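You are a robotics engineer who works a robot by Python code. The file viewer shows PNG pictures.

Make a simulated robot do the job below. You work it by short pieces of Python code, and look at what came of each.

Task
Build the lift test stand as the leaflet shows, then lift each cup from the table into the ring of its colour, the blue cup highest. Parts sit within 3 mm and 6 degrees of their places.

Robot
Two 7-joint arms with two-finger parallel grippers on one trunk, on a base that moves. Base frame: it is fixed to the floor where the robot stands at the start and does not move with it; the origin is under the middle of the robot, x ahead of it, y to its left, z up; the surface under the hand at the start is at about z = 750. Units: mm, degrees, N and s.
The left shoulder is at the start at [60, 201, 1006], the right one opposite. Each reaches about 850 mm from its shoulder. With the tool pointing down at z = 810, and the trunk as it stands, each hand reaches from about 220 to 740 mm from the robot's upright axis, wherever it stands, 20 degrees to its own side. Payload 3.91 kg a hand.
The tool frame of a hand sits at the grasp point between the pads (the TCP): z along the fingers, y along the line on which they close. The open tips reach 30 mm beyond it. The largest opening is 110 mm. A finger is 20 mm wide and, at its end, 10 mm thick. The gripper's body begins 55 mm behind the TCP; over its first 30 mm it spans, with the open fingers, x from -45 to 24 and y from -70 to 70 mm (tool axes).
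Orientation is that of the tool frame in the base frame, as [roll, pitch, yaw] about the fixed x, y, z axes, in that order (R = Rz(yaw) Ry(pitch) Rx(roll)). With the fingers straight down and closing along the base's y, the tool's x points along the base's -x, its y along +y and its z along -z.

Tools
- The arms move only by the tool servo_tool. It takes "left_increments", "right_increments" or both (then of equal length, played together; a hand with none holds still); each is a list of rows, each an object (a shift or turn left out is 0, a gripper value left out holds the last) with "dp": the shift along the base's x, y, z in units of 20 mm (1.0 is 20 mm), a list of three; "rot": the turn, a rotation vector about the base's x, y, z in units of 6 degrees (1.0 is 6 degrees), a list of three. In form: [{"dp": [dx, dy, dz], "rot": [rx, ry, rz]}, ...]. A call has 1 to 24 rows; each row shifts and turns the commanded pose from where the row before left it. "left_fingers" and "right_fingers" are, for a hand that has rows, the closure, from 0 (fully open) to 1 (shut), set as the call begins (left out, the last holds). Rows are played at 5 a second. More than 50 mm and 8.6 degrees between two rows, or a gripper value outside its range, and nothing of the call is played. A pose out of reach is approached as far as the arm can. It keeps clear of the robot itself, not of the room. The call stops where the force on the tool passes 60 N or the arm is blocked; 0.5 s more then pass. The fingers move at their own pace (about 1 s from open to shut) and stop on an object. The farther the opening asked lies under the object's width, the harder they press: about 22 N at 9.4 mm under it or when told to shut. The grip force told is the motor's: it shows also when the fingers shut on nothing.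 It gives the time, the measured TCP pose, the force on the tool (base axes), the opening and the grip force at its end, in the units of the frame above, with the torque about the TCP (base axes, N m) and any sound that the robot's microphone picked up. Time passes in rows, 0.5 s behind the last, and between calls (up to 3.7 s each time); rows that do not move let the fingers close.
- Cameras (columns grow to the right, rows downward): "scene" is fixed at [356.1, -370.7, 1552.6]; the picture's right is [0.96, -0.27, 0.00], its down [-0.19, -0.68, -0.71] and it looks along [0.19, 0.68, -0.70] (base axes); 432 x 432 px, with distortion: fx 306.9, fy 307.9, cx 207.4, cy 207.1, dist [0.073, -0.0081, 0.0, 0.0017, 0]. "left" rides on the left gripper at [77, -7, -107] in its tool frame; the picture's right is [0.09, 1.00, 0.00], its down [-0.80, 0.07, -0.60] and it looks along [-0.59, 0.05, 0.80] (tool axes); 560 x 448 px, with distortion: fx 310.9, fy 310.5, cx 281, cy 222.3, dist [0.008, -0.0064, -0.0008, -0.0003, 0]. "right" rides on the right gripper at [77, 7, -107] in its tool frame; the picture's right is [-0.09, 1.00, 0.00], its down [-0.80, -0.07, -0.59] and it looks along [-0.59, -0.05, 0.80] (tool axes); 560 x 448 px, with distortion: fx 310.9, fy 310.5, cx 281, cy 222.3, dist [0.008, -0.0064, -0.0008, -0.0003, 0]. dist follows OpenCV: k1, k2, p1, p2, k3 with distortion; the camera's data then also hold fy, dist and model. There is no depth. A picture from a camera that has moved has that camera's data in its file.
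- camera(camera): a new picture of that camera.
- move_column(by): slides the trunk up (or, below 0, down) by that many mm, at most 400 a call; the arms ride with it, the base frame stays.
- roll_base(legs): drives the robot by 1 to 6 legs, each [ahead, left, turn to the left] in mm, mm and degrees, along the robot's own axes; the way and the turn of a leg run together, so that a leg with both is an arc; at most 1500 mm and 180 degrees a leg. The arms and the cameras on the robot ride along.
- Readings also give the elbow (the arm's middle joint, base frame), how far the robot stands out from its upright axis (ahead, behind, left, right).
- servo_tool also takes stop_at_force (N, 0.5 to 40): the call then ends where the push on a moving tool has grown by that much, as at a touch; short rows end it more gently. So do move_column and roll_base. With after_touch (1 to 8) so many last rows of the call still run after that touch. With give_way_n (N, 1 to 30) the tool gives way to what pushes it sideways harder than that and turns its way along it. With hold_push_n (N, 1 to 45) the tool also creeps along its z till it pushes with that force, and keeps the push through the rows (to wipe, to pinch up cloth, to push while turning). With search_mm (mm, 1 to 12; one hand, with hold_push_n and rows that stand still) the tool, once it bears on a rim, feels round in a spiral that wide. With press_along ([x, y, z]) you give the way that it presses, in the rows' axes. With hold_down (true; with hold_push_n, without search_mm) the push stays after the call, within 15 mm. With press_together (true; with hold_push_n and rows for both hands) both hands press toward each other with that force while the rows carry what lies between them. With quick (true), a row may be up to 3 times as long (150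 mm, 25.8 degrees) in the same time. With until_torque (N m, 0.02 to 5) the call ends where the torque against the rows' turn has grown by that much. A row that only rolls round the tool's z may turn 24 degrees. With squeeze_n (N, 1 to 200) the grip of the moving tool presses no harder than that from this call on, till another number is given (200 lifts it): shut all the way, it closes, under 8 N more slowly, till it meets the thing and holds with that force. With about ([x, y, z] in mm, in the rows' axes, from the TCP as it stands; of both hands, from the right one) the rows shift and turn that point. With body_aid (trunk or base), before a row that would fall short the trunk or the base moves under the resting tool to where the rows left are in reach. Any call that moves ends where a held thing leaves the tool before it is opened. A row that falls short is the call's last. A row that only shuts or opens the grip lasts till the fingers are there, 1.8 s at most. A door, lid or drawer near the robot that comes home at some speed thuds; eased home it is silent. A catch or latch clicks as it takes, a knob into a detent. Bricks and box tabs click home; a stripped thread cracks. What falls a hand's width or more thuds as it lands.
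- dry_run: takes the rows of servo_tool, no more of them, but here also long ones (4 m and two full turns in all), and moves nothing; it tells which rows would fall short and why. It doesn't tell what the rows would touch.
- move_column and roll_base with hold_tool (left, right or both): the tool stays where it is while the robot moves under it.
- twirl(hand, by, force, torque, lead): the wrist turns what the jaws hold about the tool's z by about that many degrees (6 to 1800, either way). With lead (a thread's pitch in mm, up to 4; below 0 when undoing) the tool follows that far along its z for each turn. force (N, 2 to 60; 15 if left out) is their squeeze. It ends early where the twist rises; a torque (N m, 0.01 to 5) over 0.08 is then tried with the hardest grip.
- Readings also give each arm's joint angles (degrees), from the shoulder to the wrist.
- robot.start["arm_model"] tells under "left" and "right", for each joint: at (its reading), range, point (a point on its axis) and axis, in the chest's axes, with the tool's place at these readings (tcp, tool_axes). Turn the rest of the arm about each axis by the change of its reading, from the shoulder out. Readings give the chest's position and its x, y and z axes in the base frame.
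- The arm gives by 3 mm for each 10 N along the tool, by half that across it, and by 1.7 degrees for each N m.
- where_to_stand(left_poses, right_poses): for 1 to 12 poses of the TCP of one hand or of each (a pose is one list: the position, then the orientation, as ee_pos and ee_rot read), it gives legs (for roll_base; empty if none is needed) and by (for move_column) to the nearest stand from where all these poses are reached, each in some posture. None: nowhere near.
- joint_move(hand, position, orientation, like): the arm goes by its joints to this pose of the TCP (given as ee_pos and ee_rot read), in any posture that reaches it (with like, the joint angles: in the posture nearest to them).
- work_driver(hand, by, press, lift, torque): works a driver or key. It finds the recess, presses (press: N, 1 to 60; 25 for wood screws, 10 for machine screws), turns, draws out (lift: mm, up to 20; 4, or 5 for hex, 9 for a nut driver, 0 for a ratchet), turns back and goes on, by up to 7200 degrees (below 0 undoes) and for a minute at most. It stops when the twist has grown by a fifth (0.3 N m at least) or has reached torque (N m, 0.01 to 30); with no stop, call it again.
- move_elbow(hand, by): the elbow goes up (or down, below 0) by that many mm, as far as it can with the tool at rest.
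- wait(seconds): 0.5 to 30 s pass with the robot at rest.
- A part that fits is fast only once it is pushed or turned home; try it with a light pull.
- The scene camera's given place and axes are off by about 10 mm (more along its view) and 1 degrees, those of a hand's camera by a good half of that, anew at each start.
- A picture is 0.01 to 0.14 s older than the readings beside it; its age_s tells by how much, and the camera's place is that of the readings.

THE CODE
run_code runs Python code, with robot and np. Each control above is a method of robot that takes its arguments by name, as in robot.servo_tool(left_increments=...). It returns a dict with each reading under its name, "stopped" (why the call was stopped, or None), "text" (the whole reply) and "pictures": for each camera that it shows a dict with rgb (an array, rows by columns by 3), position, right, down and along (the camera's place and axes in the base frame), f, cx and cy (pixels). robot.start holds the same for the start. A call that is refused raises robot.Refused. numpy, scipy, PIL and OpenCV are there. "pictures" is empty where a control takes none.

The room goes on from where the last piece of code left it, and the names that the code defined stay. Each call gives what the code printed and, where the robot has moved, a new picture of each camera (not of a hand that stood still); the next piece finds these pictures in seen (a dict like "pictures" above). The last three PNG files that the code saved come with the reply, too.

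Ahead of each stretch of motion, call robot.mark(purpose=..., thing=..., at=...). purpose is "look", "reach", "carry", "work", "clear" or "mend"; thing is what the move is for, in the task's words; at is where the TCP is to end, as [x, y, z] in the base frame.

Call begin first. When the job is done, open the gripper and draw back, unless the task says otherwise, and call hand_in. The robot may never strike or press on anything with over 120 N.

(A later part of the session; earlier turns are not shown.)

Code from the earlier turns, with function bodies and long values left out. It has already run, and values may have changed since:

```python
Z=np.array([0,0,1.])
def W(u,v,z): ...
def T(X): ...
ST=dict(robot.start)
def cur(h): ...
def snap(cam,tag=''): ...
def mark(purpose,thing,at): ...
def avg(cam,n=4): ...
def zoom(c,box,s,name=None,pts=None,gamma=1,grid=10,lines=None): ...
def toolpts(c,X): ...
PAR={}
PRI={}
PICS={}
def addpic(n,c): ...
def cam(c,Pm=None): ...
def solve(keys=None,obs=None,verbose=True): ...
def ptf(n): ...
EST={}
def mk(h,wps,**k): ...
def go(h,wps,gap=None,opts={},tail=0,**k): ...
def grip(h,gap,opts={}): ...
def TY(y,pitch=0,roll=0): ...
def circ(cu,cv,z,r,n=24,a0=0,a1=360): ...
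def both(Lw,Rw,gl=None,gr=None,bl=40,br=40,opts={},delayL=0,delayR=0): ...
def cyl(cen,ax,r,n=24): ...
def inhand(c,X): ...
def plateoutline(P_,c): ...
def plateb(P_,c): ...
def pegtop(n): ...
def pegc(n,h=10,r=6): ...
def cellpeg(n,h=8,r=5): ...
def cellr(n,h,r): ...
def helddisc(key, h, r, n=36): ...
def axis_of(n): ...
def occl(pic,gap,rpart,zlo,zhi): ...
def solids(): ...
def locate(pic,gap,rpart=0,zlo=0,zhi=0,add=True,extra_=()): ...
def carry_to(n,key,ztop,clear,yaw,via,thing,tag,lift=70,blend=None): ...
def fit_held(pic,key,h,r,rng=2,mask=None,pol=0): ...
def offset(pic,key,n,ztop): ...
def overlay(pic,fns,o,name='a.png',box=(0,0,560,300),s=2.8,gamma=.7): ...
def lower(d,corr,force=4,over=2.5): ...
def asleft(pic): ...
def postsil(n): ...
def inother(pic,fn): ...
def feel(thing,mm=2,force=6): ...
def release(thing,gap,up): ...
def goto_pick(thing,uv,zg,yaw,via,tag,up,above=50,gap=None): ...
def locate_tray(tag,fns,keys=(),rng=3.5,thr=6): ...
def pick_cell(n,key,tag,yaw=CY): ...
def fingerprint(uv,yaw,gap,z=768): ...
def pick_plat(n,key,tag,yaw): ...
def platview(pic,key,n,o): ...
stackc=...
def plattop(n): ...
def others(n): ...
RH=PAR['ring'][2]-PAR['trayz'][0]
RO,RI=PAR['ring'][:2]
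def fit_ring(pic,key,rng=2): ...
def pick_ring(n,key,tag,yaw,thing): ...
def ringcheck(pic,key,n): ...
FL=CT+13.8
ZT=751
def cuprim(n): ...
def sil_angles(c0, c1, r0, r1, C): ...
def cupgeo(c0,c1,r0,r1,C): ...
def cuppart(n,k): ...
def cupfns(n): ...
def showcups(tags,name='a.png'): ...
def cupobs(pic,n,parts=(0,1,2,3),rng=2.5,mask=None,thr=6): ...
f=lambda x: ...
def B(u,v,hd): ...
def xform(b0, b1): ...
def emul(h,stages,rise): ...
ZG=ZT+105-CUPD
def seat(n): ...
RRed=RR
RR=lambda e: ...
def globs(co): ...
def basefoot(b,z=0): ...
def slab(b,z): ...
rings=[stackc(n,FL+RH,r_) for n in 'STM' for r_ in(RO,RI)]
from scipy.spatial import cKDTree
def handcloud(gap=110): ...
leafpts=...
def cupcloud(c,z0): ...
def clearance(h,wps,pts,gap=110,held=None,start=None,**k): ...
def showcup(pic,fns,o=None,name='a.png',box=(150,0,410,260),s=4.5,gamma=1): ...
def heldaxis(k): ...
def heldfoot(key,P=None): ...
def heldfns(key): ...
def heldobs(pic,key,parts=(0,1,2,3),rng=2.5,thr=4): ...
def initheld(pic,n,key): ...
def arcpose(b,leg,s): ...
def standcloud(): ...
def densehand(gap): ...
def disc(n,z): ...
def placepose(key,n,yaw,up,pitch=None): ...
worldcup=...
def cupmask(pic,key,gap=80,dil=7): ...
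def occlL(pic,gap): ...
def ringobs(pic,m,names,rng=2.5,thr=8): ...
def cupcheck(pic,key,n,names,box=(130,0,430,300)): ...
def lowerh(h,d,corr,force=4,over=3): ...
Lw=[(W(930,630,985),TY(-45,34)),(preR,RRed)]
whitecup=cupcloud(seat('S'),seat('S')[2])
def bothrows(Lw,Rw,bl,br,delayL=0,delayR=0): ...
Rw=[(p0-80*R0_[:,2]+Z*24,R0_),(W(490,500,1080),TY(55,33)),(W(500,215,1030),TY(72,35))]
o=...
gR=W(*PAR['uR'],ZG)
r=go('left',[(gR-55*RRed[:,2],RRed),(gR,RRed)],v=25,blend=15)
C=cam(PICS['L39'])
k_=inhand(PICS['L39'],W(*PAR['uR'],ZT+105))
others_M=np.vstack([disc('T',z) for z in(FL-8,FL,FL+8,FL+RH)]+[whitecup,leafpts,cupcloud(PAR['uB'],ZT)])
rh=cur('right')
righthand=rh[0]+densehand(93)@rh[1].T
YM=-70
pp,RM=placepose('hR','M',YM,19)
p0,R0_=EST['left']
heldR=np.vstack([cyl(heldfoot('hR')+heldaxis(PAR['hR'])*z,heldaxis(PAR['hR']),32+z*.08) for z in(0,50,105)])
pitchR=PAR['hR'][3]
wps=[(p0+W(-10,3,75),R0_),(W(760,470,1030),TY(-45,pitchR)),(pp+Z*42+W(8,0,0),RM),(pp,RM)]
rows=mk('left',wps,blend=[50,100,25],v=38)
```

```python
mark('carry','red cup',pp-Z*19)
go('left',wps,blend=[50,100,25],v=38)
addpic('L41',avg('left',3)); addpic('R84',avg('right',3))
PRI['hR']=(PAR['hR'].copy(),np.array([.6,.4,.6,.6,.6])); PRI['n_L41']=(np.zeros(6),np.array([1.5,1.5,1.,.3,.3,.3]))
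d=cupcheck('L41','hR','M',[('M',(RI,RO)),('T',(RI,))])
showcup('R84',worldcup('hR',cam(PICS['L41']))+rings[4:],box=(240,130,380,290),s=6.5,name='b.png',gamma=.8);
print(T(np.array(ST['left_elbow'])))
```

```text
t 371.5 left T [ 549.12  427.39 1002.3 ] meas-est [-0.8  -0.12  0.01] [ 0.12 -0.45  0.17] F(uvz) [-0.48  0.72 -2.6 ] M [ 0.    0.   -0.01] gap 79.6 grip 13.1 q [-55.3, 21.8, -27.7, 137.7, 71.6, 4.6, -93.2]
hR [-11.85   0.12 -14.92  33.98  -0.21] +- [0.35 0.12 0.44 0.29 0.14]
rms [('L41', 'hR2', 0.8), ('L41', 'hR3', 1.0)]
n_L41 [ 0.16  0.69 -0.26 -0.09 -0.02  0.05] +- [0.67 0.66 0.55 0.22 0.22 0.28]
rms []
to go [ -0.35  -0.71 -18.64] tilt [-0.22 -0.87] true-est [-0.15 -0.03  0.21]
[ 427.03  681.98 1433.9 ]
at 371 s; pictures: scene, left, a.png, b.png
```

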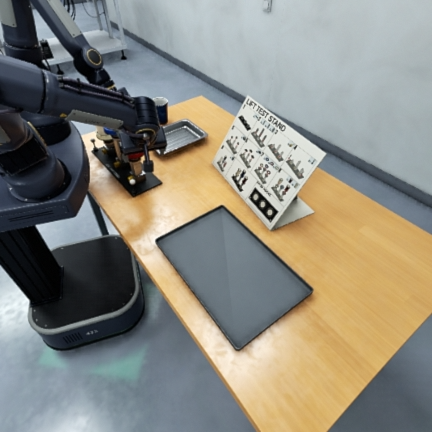

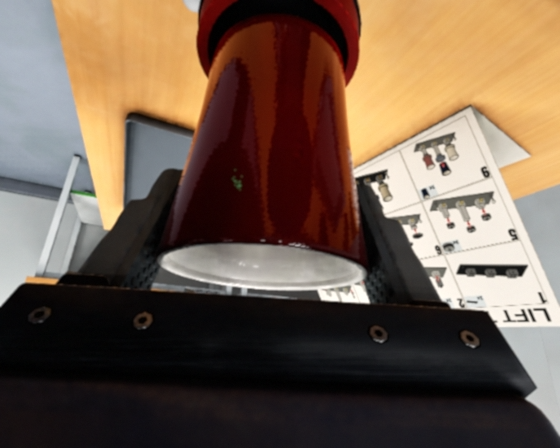

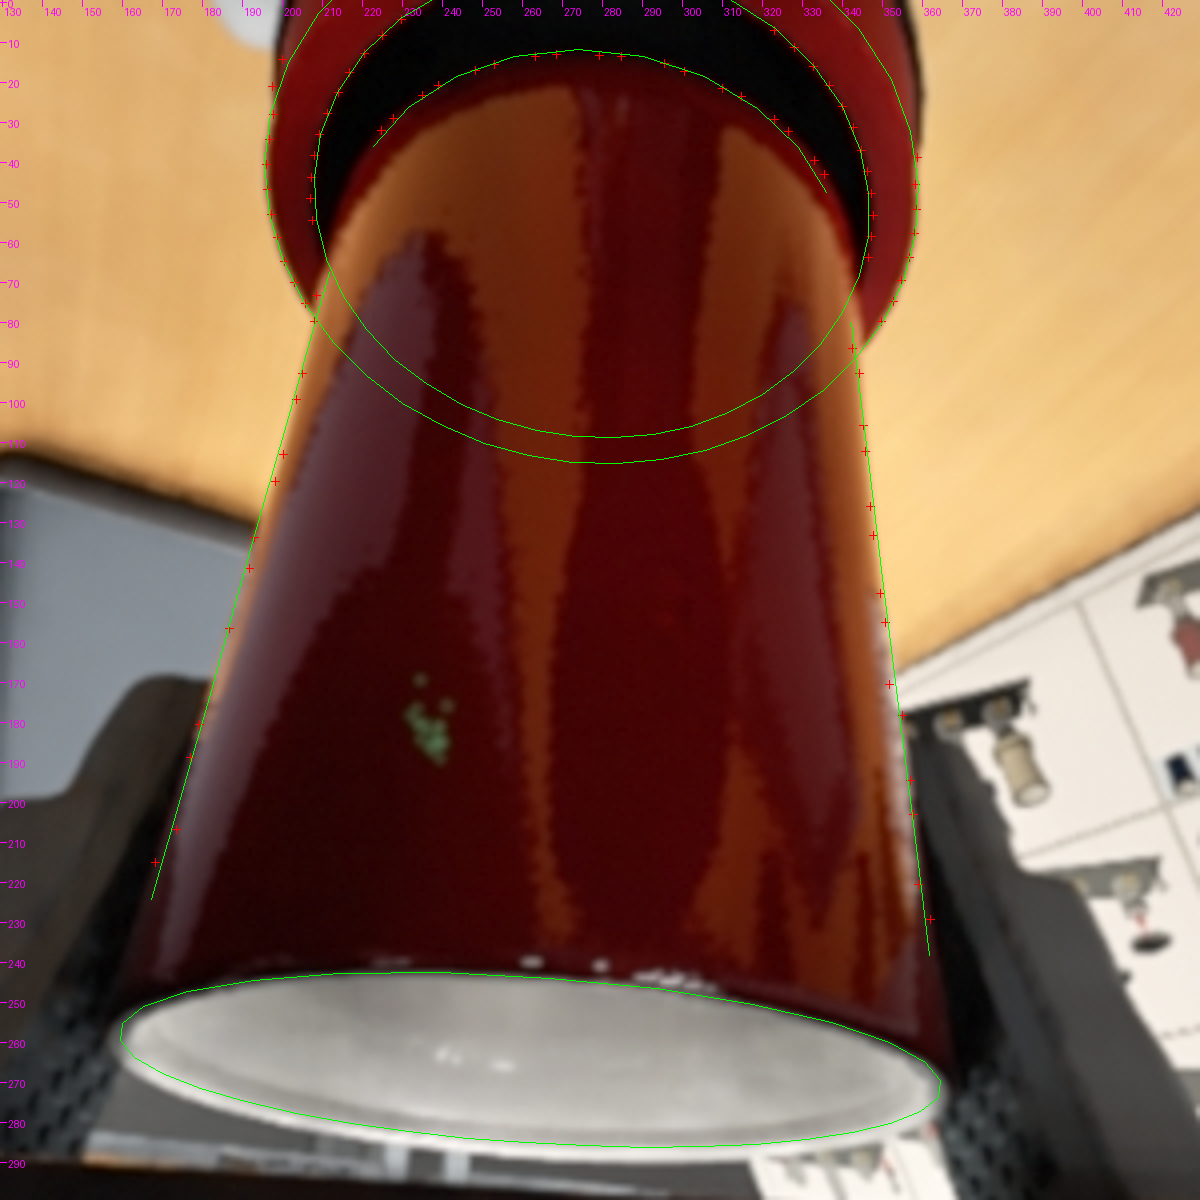

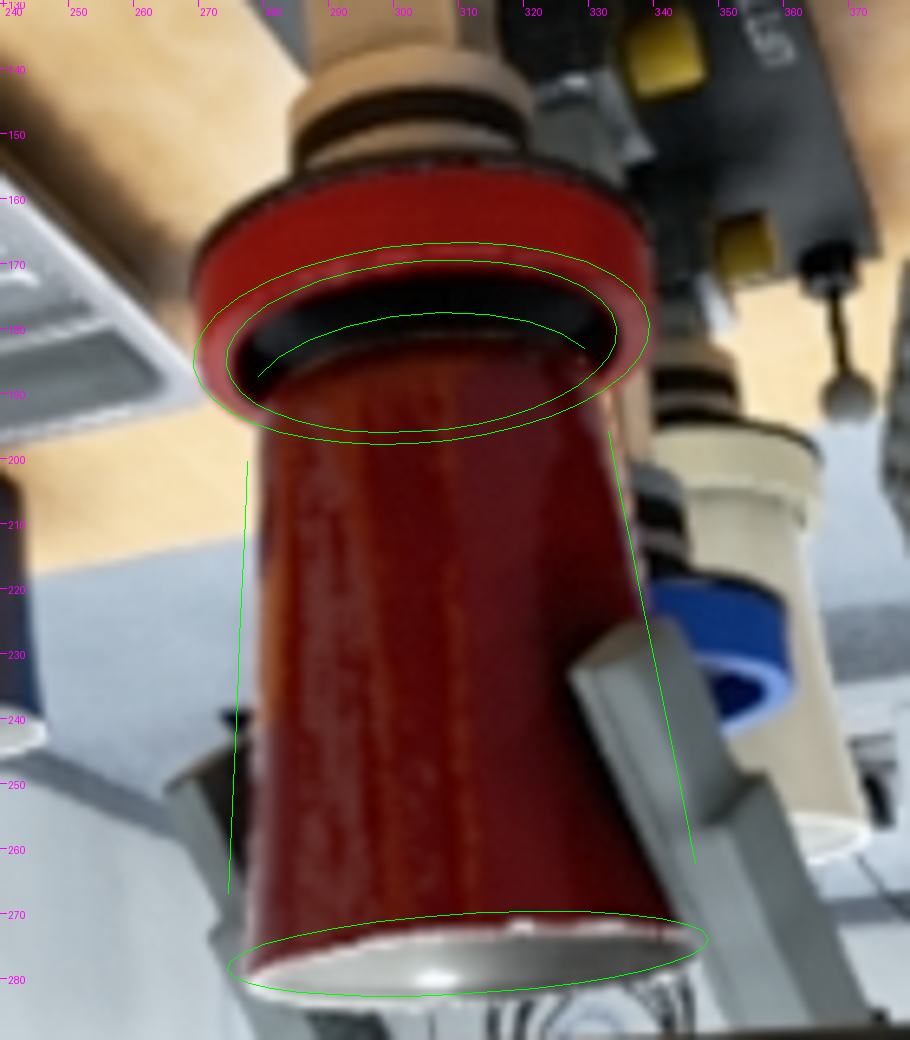

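```python
mark('carry','red cup',EST['left'][0]+W(*d))
r=lowerh('left',d,(0.0,-0.5),force=4,over=3.5)
addpic('L42',avg('left',3)); addpic('R85',avg('right',3))
PRI['n_L42']=(np.zeros(6),np.array([1.5,1.5,1.,.3,.3,.3]))
m=cupmask('L42','hR')
for it in range(3):
    o=ringobs('L42',m,[('M',(RI,RO))],rng=3.5 if it==0 else 2); solve(['n_L42'],o,verbose=2*(it==2))
C=cam(PICS['L42']); print('to go',seat('M')-T(toolpts(C,[heldfoot('hR')]))[0])
showcup('L42',heldfns('hR')[2:]+[stackc('M',FL+RH,RI)],box=(170,0,390,160),s=5,gamma=.6)
zoom(PICS['R85'],(240,130,380,290),6.5,'b.png',gamma=.7);
```

```text
["stopped in row 8 (left hand): the force on the tool changed by as much as was asked; the commanded pose now lies on the row's line, as far along as the tool got"]
STOP stopped in row 8 (left hand): the force on the tool changed by as much as was asked; the commanded pose now lies on the row's line, as far along as the tool got
t 373.6 left T [549.58 426.9  983.7 ] meas-est [-0.14 -0.08  3.55] [-0.21  0.18 -0.05] F(uvz) [ 0.49 -0.4  -2.3 ] M [0.02 0.02 0.  ] gap 79.6 grip 13.2 q [-23.7, 23.7, 5.9, 138.5, 63.5, -7.6, -89.4]
went down 18.6 of 18.6
n_L42 [ 0.25  0.15 -0.12 -0.05  0.06  0.02] +- [0.62 0.62 0.55 0.23 0.22 0.28]
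rms []
to go [0.1  0.32 0.92]
at 374 s; pictures: scene, left, a.png, b.png
```

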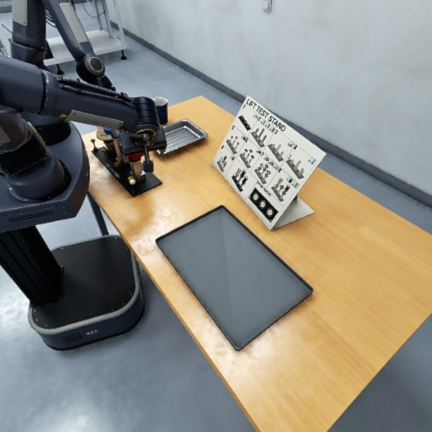

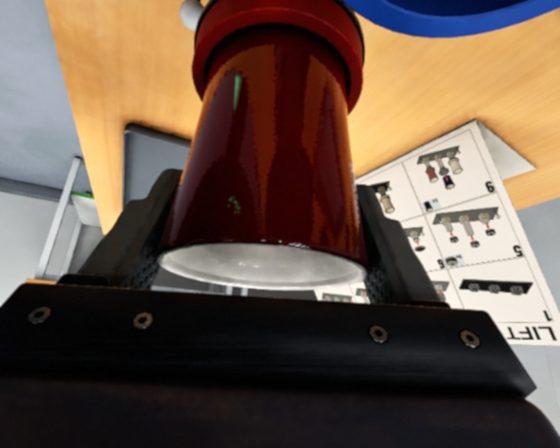

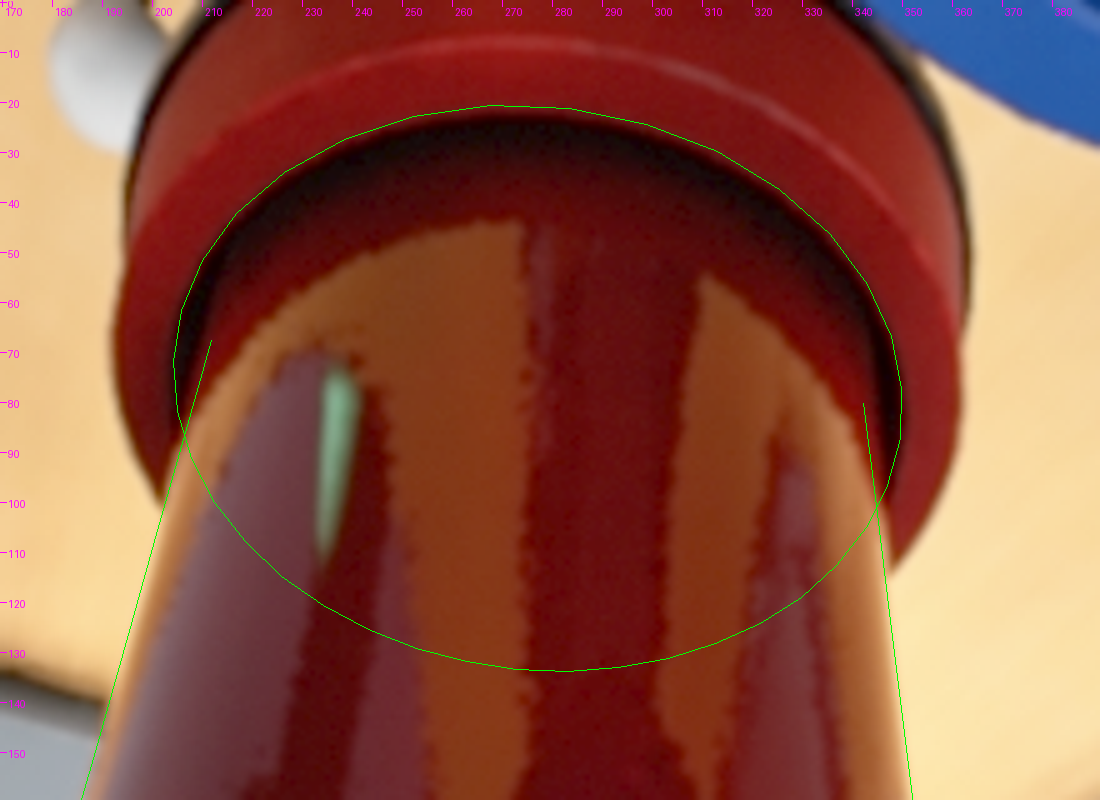

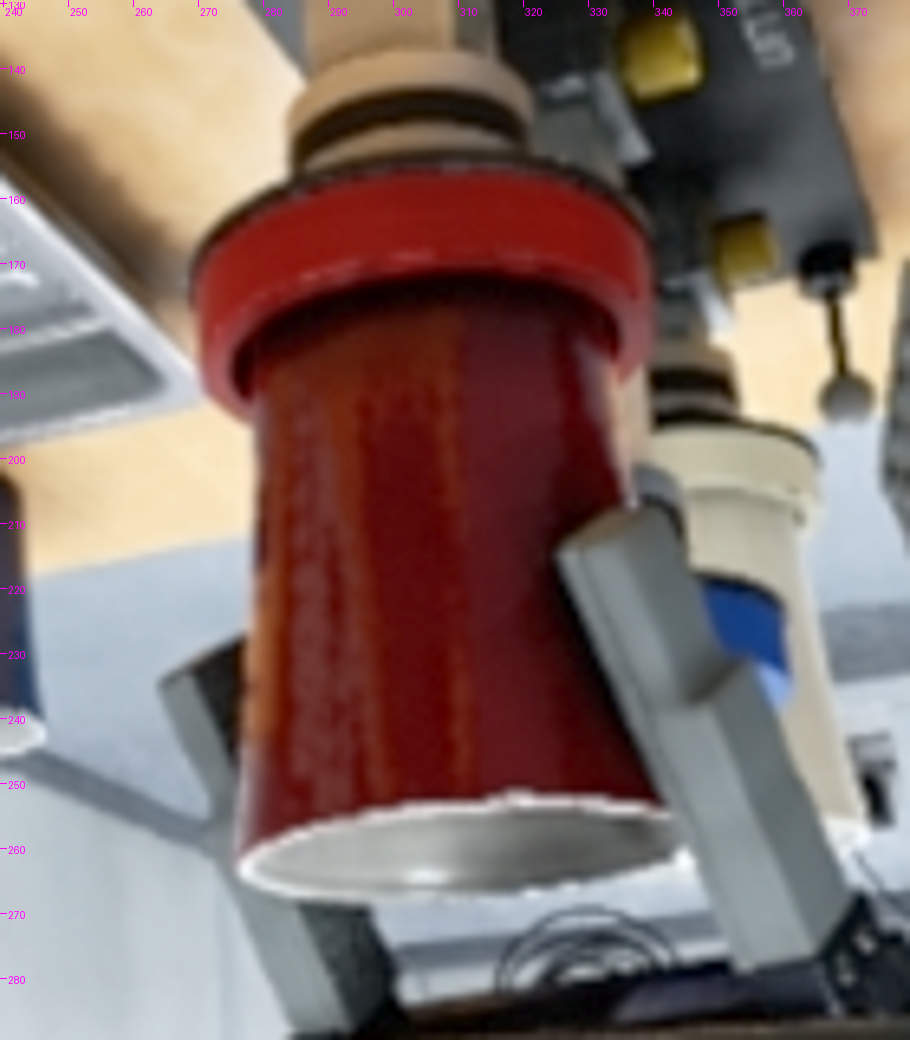

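```python
mark('clear','red cup',cur('left')[0]+Z*85)
grip('left',106); EST['left']=(cur('left')[0],EST['left'][1]); p0,R0_=EST['left']
addpic('L43',snap('left'))
redcup=cupcloud(seat('M'),seat('M')[2])
RB=TY(-20); gB=W(*PAR['uB'],ZG)
wps=[(p0-30*R0_[:,2]+Z*68,R0_),(W(740,640,1060),TY(-40,12)),(gB+Z*135+W(-12,-10,0),RB),(gB+Z*75,RB)]
c=clearance('left',wps,np.vstack([others_M,redcup]),106,blend=[35,80,40]); print(c)
rows=mk('left',wps,blend=[35,80,40]); r=robot.dry_run(left_increments=rows); print(len(rows),r['text'])
if c.min()>9 and 'every row' in r['text']:
    mark('reach','blue cup',gB)
    go('left',wps,blend=[35,80,40]); addpic('L44',avg('left',3)); addpic('R86',avg('right',3))
    for it in range(4):
        o=cupobs('L44','uB',(0,2,3),rng=4 if it<2 else 2,thr=5); solve(['uB'],o,verbose=it==3)
    showcup('L44',cupfns('uB'),o,box=(170,40,390,260),s=5)
```

```text
t 374.4 left T [548.29 426.32 984.8 ] meas-est [-1.29 -0.58  1.1 ] [ 0.22 -0.01  0.25] F(uvz) [-0.2   0.61  0.5 ] M [-0.02 -0.   -0.01] gap 105.8 grip 0.1 q [-23.7, 23.9, 6.0, 138.4, 63.4, -7.7, -89.3]
[ 15.  13.  36.  43.  40.  55.  87. 103. 124. 144. 140. 119.  99.  68.  39.  31.]
16 every row is in reach
t 378.8 left T [864.78 769.93 912.1 ] meas-est [ 1.74  0.04 -0.9 ] [ 0.35  0.08 -0.2 ] F(uvz) [ 0.73 -0.06  0.1 ] M [-0.03  0.01  0.03] gap 105.8 grip 0.0 q [-4.1, 56.5, -58.0, 75.8, 34.1, 56.9, -49.3]
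uB [861.45 770.29] +- [0.09 0.09]
rms [('L44', 'uB2', 1.2), ('L44', 'uB3', 1.4)]
at 379 s; pictures: scene, left, a.png
```

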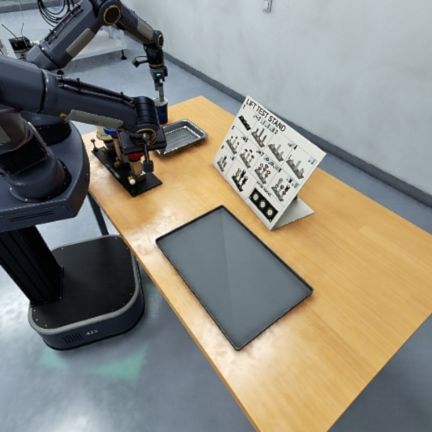

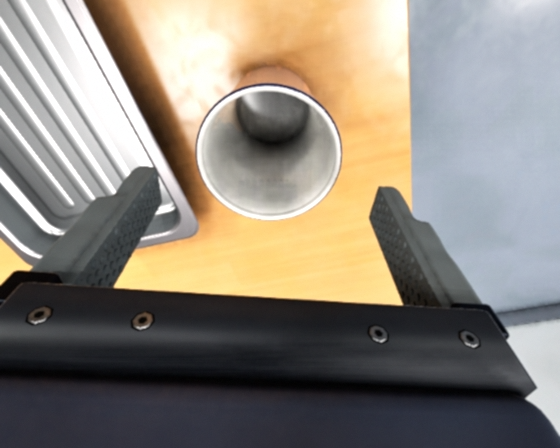

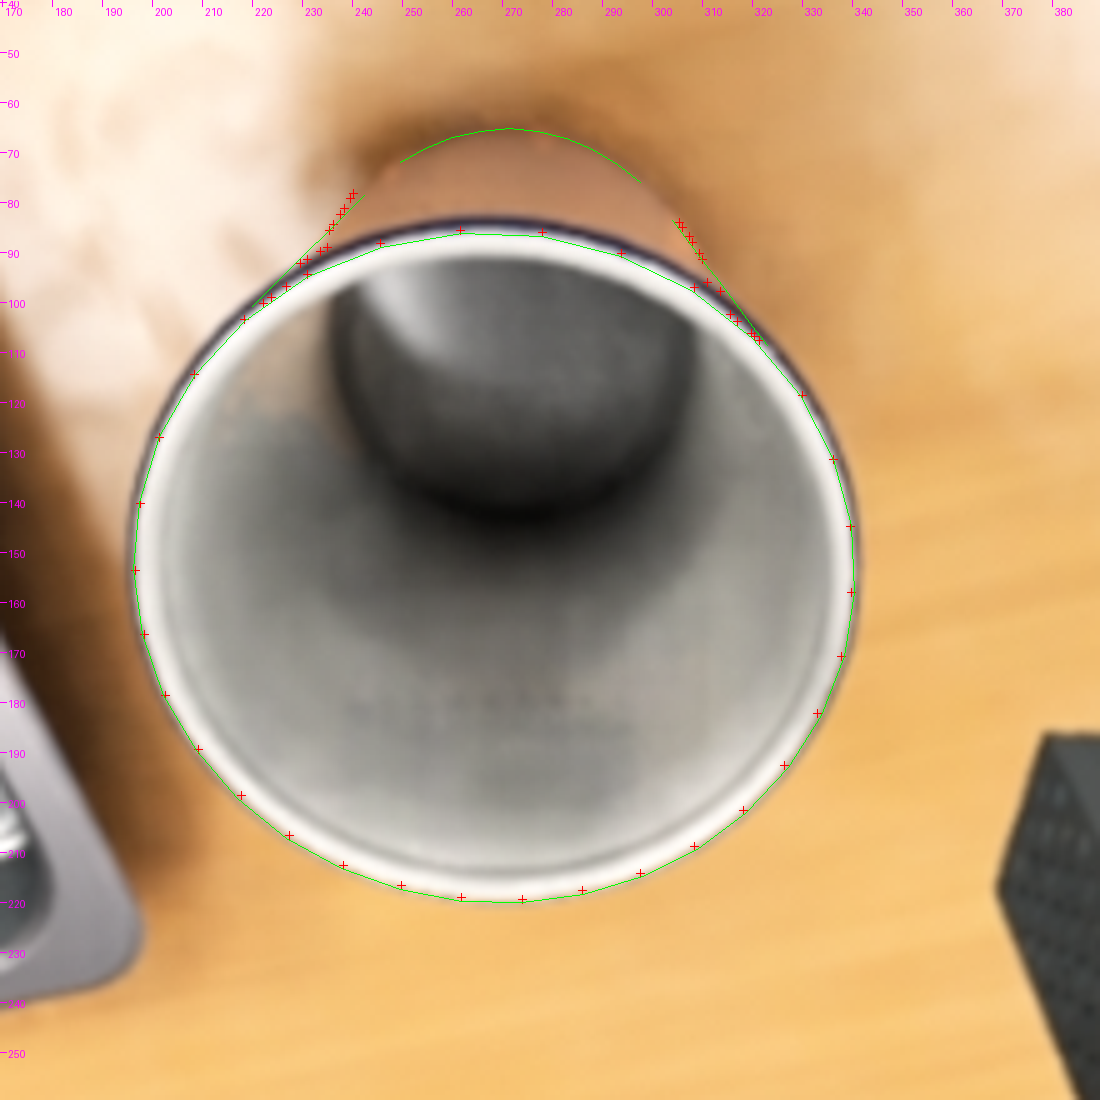

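```python
C=cam(PICS['L44']); print('true-est',T(C['p']-EST['left'][0])); EST['left']=((C['p']+EST['left'][0])/2,EST['left'][1])
gB=W(*PAR['uB'],ZG); mark('reach','blue cup',gB)
r=go('left',[(gB+Z*50,RB),(gB,RB)],v=25,blend=15)
addpic('L45',snap('left')); k_=inhand(PICS['L45'],W(*PAR['uB'],ZT+105)); print(k_)
if not r['stopped'] and abs(k_[1])<3:
    grip('left',0,{'squeeze_n':14}); addpic('L46',avg('left',3)); initheld('L46','uB','hB')
    PRI['hB']=(PAR['hB'].copy(),np.array([1.5,.4,.6,.3,.3]))
    for it in range(2): o=heldobs('L46','hB',(0,),rng=2); solve(['hB'],o,verbose=it==1)
    showcup('L46',heldfns('hB'),o,box=(120,40,420,310),s=4)
    others_T=np.vstack([whitecup,redcup])
    for y in(-20,-40,-60,-75):
        p,R=placepose('hB','T',y,0); print(y,T(p),cKDTree(others_T).query(p+densehand(100)@R.T)[0].min().round(1))
    YT=-50; pp,RT_=placepose('hB','T',YT,19); p0,R0_=EST['left']
    heldB=np.vstack([cyl(heldfoot('hB')+heldaxis(PAR['hB'])*z,heldaxis(PAR['hB']),32+z*.08) for z in(0,50,105)])
    wps=[(p0+Z*110+W(-8,-6,0),R0_),(W(710,590,1075),TY(-40)),(pp+Z*36+W(8,1,0),RT_),(pp,RT_)]
    print(clearance('left',wps,np.vstack([others_T,disc('T',FL+RH)]),80,heldB,blend=[60,70,22],v=38))
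    rows=mk('left',wps,blend=[60,70,22],v=38); print(len(rows),robot.dry_run(left_increments=rows[:24])['text'])
```

```text
true-est [ 1.31 -0.28 -1.32]
t 380.0 left T [862.58 771.18 837.8 ] meas-est [ 1.13  0.89 -0.2 ] [ 0.38  0.18 -0.2 ] F(uvz) [ 0.03 -0.76 -0.5 ] M [-0.   -0.01  0.01] gap 105.8 grip 0.1 q [0.9, 63.3, -53.4, 75.5, 38.0, 49.5, -51.8]
[  0.75  -1.69 -18.68]
t 381.7 left T [862.13 771.14 838.  ] meas-est [0.4  0.62 0.05] [ 0.13 -0.02 -0.25] F(uvz) [-0.11 -0.28  1.2 ] M [-0.04 -0.01  0.02] gap 80.6 grip 13.6 q [1.0, 63.1, -53.2, 75.8, 38.1, 49.3, -52.0]
[  0.33   0.   -18.2   -0.02   0.12] [ 0.  0. -1.] [ 0.  0. -1.]
hB [ -0.09   0.13 -17.76   0.02   0.01] +- [0.12 0.08 0.25 0.28 0.25]
rms []
-20 [ 547.24  541.71 1025.46] 16.1
-40 [ 547.22  541.76 1025.46] 31.1
-60 [ 547.21  541.81 1025.46] 52.0
-75 [ 547.22  541.85 1025.46] 65.2
[203. 200. 199. 196. 188. 178. 171. 150. 133. 114.  89.  62.  43.  43.  40.  17.   9.]
17 every row is in reach
at 382 s; pictures: scene, left, a.png
```

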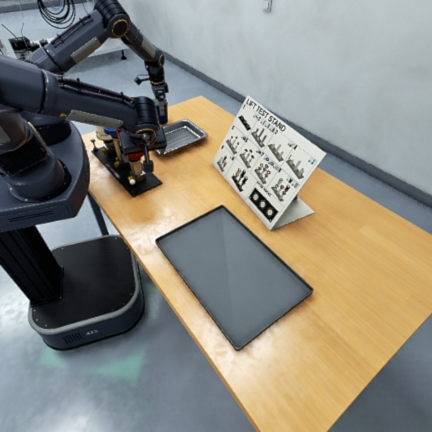

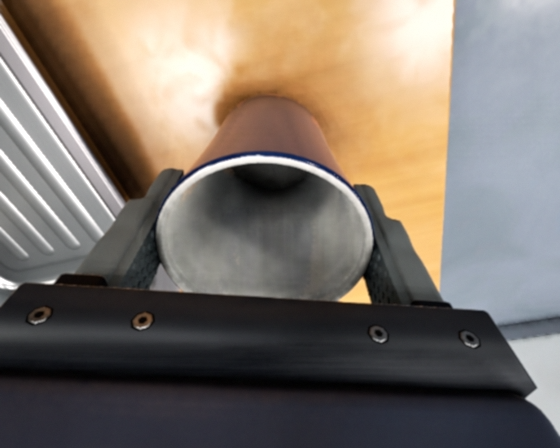

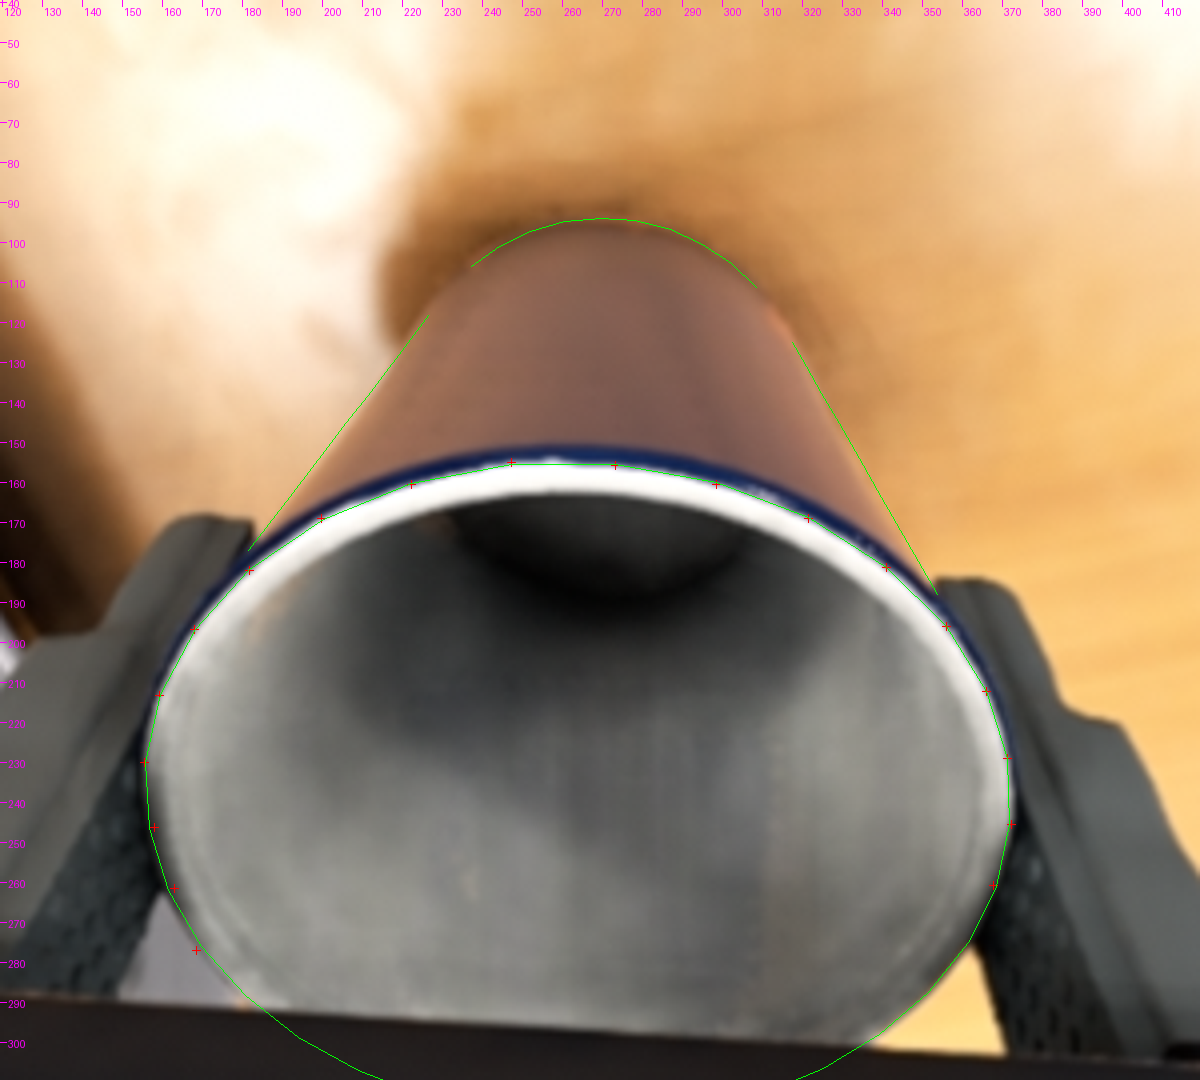

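```python
mark('carry','blue cup',pp-Z*19)
go('left',wps,blend=[60,70,22],v=38)
addpic('L47',avg('left',3)); addpic('R87',avg('right',3))
PRI['hB']=(PAR['hB'].copy(),np.array([.5,.3,.5,.6,.6])); PRI['n_L47']=(np.zeros(6),np.array([1.5,1.5,1.,.2,.2,.2]))
d=cupcheck('L47','hB','T',[('T',(RI,RO))],box=(150,40,390,260))
showcup('R87',worldcup('hB',cam(PICS['L47']))+rings[2:4],box=(260,170,400,310),s=6.5,name='b.png',gamma=.8);
```

```text
t 385.6 left T [ 546.24  541.69 1044.9 ] meas-est [-0.98 -0.09  0.44] [ 0.22 -0.06  0.1 ] F(uvz) [ 0.06 -0.13 -1.5 ] M [ 0.04 -0.01  0.02] gap 80.6 grip 13.3 q [-96.2, 33.9, -84.9, 128.1, 17.3, 54.0, -29.5]
hB [ -1.85   0.62 -17.82   1.4    0.49] +- [0.18 0.13 0.49 0.14 0.14]
rms [('L47', 'hB2', 1.0), ('L47', 'hB3', 1.1)]
n_L47 [ 0.41  0.61 -0.97  0.06 -0.03  0.02] +- [0.65 0.68 0.71 0.18 0.18 0.2 ]
rms [('L47', 'T42.395441284659874', 1.1)]
to go [  0.67  -1.01 -18.49] tilt [ 1.11 -0.92] true-est [ 0.15  0.42 -0.72]
at 386 s; pictures: scene, left, a.png, b.png
```

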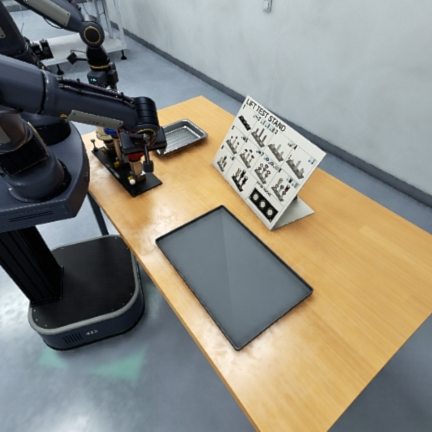

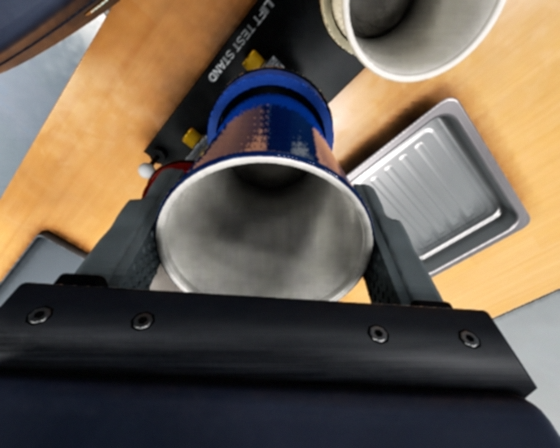

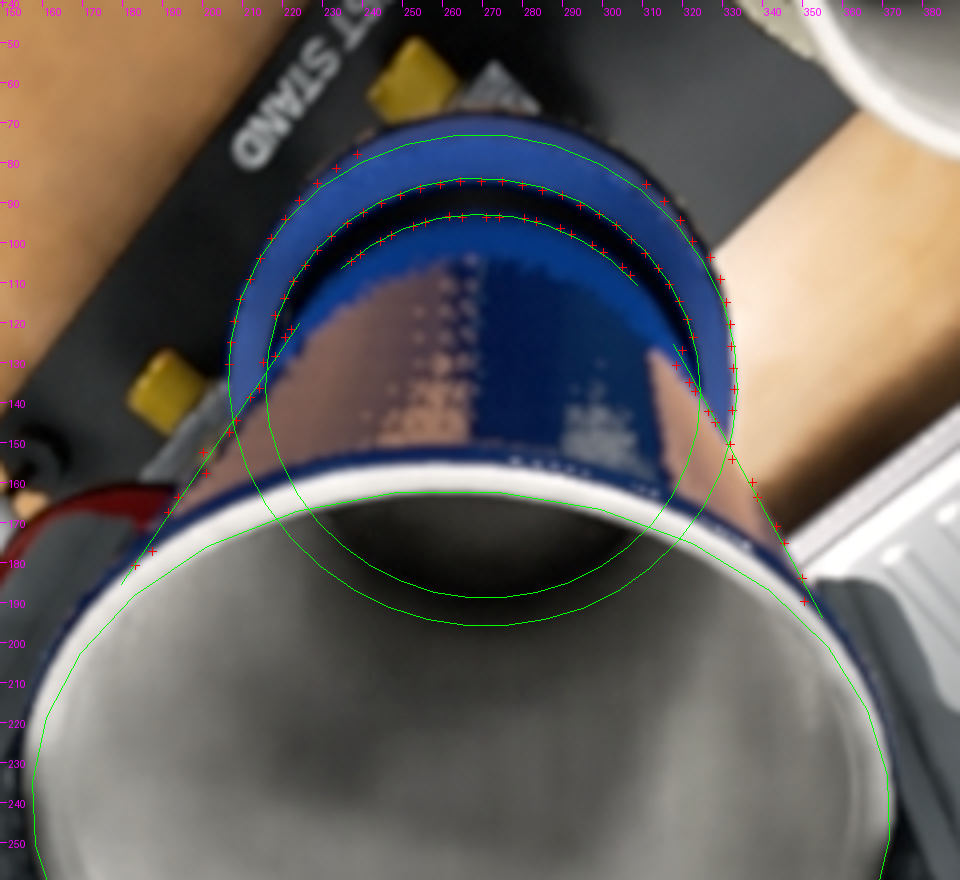

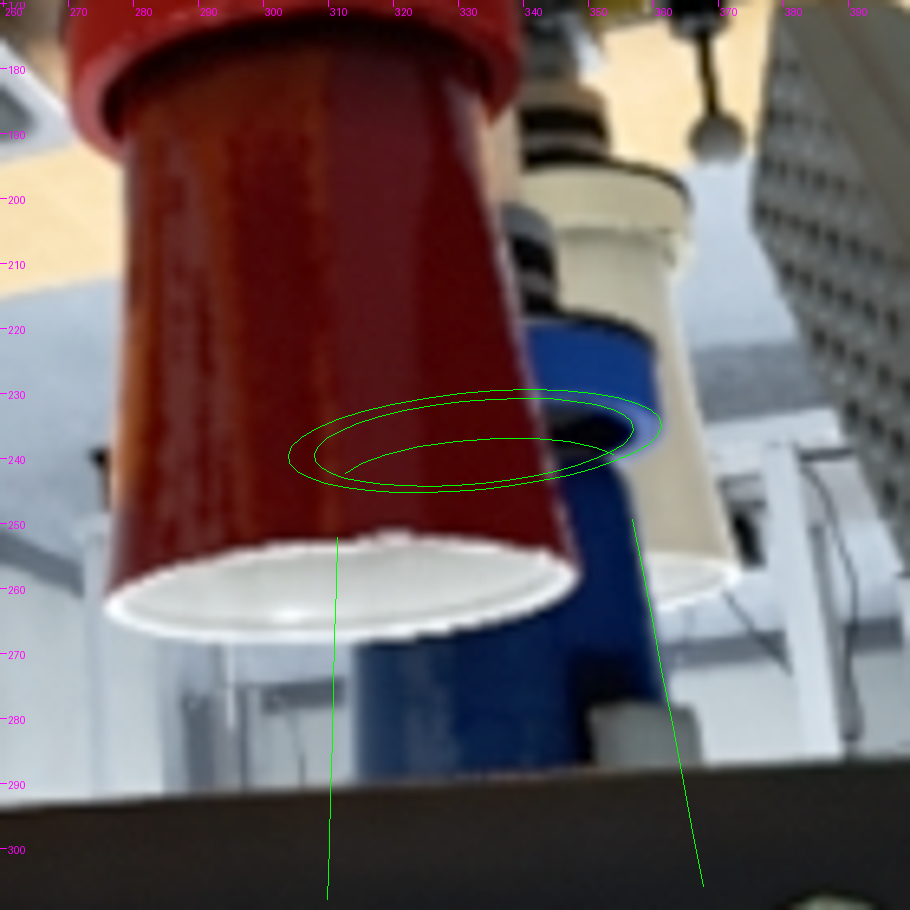

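```python
mark('carry','blue cup',EST['left'][0]+W(*d))
r=lowerh('left',d,(0.6,-0.6),force=4,over=3.5)
addpic('L48',avg('left',3)); addpic('R88',avg('right',3))
zoom(PICS['L48'],(170,40,370,200),5.5,'a.png',gamma=.6)
zoom(PICS['R88'],(260,170,400,310),6.5,'b.png',gamma=.7);
```

```text
["stopped in row 9 (left hand): the force on the tool changed by as much as was asked; the commanded pose now lies on the row's line, as far along as the tool got"]
STOP stopped in row 9 (left hand): the force on the tool changed by as much as was asked; the commanded pose now lies on the row's line, as far along as the tool got
t 387.9 left T [ 546.74  540.75 1026.1 ] meas-est [-0.83 -0.41  3.52] [0.24 0.02 0.07] F(uvz) [-0.78  0.19 -1.7 ] M [ 0.02 -0.02  0.  ] gap 80.6 grip 13.5 q [-91.5, 35.4, -80.5, 129.8, 19.9, 49.8, -31.7]
went down 18.8 of 18.5
at 388 s; pictures: scene, left, a.png, b.png
```

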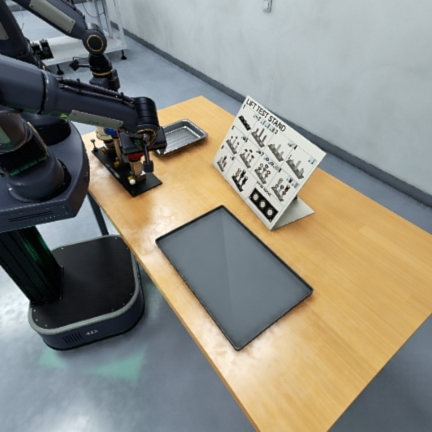

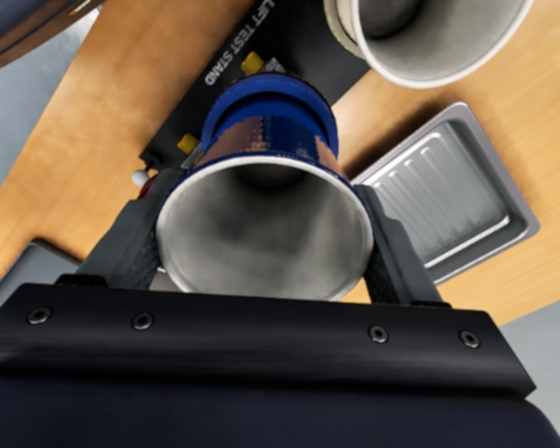

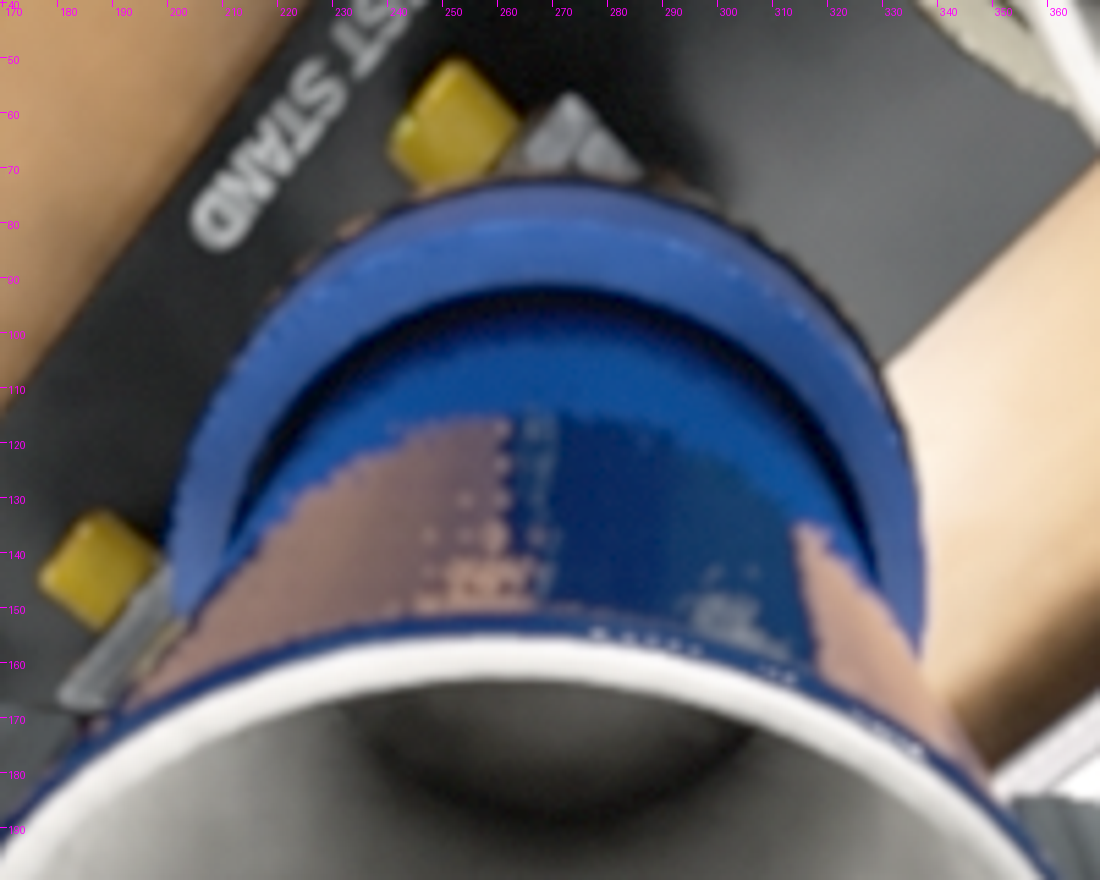

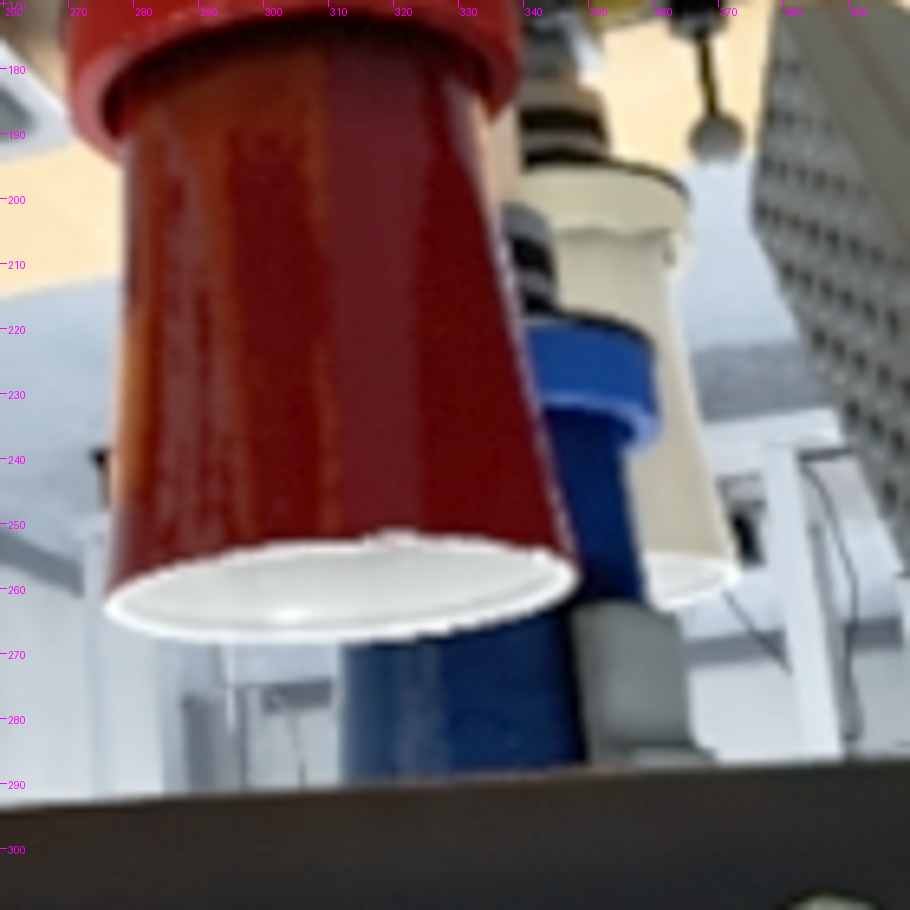

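```python
pend=W(680,790,1130); Rend=TY(-120,25)
mark('clear','blue cup',pend)
grip('left',106); EST['left']=(cur('left')[0],EST['left'][1]); p0,R0_=EST['left']; addpic('L49',avg('left',2))
bluecup=cupcloud(seat('T'),seat('T')[2])
wps=[(p0+Z*100,R0_),(pend,Rend)]
c=clearance('left',wps,np.vstack([others_T,bluecup]),106,blend=35); print(c)
rows=mk('left',wps,blend=35); r=robot.dry_run(left_increments=rows); print(len(rows),r['text'])
if c.min()>9 and 'every row' in r['text']:
    go('left',wps,blend=35)
    addpic('L50',avg('left',4)); addpic('R89',avg('right',4)); addpic('S12',avg('scene',6))
    def standing(n):
        s_=seat(n); c0,c1=W(*s_),W(*s_)+Z*PAR['cup'][0]
        return [lambda P,C:cyl(c1,Z,P['cup'][1],32)]+[(lambda P,C,j=j:cupgeo(c0,c1,P['cup'][2],P['cup'][1],C)[j]) for j in(1,2)]
    showcup('L50',sum([standing(n) for n in 'STM'],[])+rings[::2],box=(150,60,400,310),s=4.8,gamma=.7)
    zoom(PICS['R89'],(210,10,400,300),4.2,'b.png',gamma=.7)
    zoom(PICS['L49'],(170,40,370,200),4.5,'c.png',gamma=.6)
```

```text
t 388.9 left T [ 546.46  540.86 1026.2 ] meas-est [-0.28  0.11  0.1 ] [0. 0. 0.] F(uvz) [-0.71  0.38  1.6 ] M [-0.07 -0.02  0.02] gap 105.6 grip 0.1 q [-91.5, 35.4, -80.5, 129.8, 19.8, 49.9, -31.7]
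[ 17.  14.  38.  54.  56.  59.  69.  89. 115. 143. 154. 169. 183. 188.]
14 every row is in reach
t 392.7 left T [ 682.28  791.96 1128.1 ] meas-est [ 2.28  1.96 -1.9 ] [0.09 0.36 0.03] F(uvz) [ 0.49 -0.4   0.6 ] M [-0.01  0.01  0.  ] gap 105.6 grip 0.0 q [-97.9, -10.9, -124.1, 90.8, -6.7, 89.1, -124.6]
at 393 s; pictures: scene, left, a.png, b.png, c.png
```

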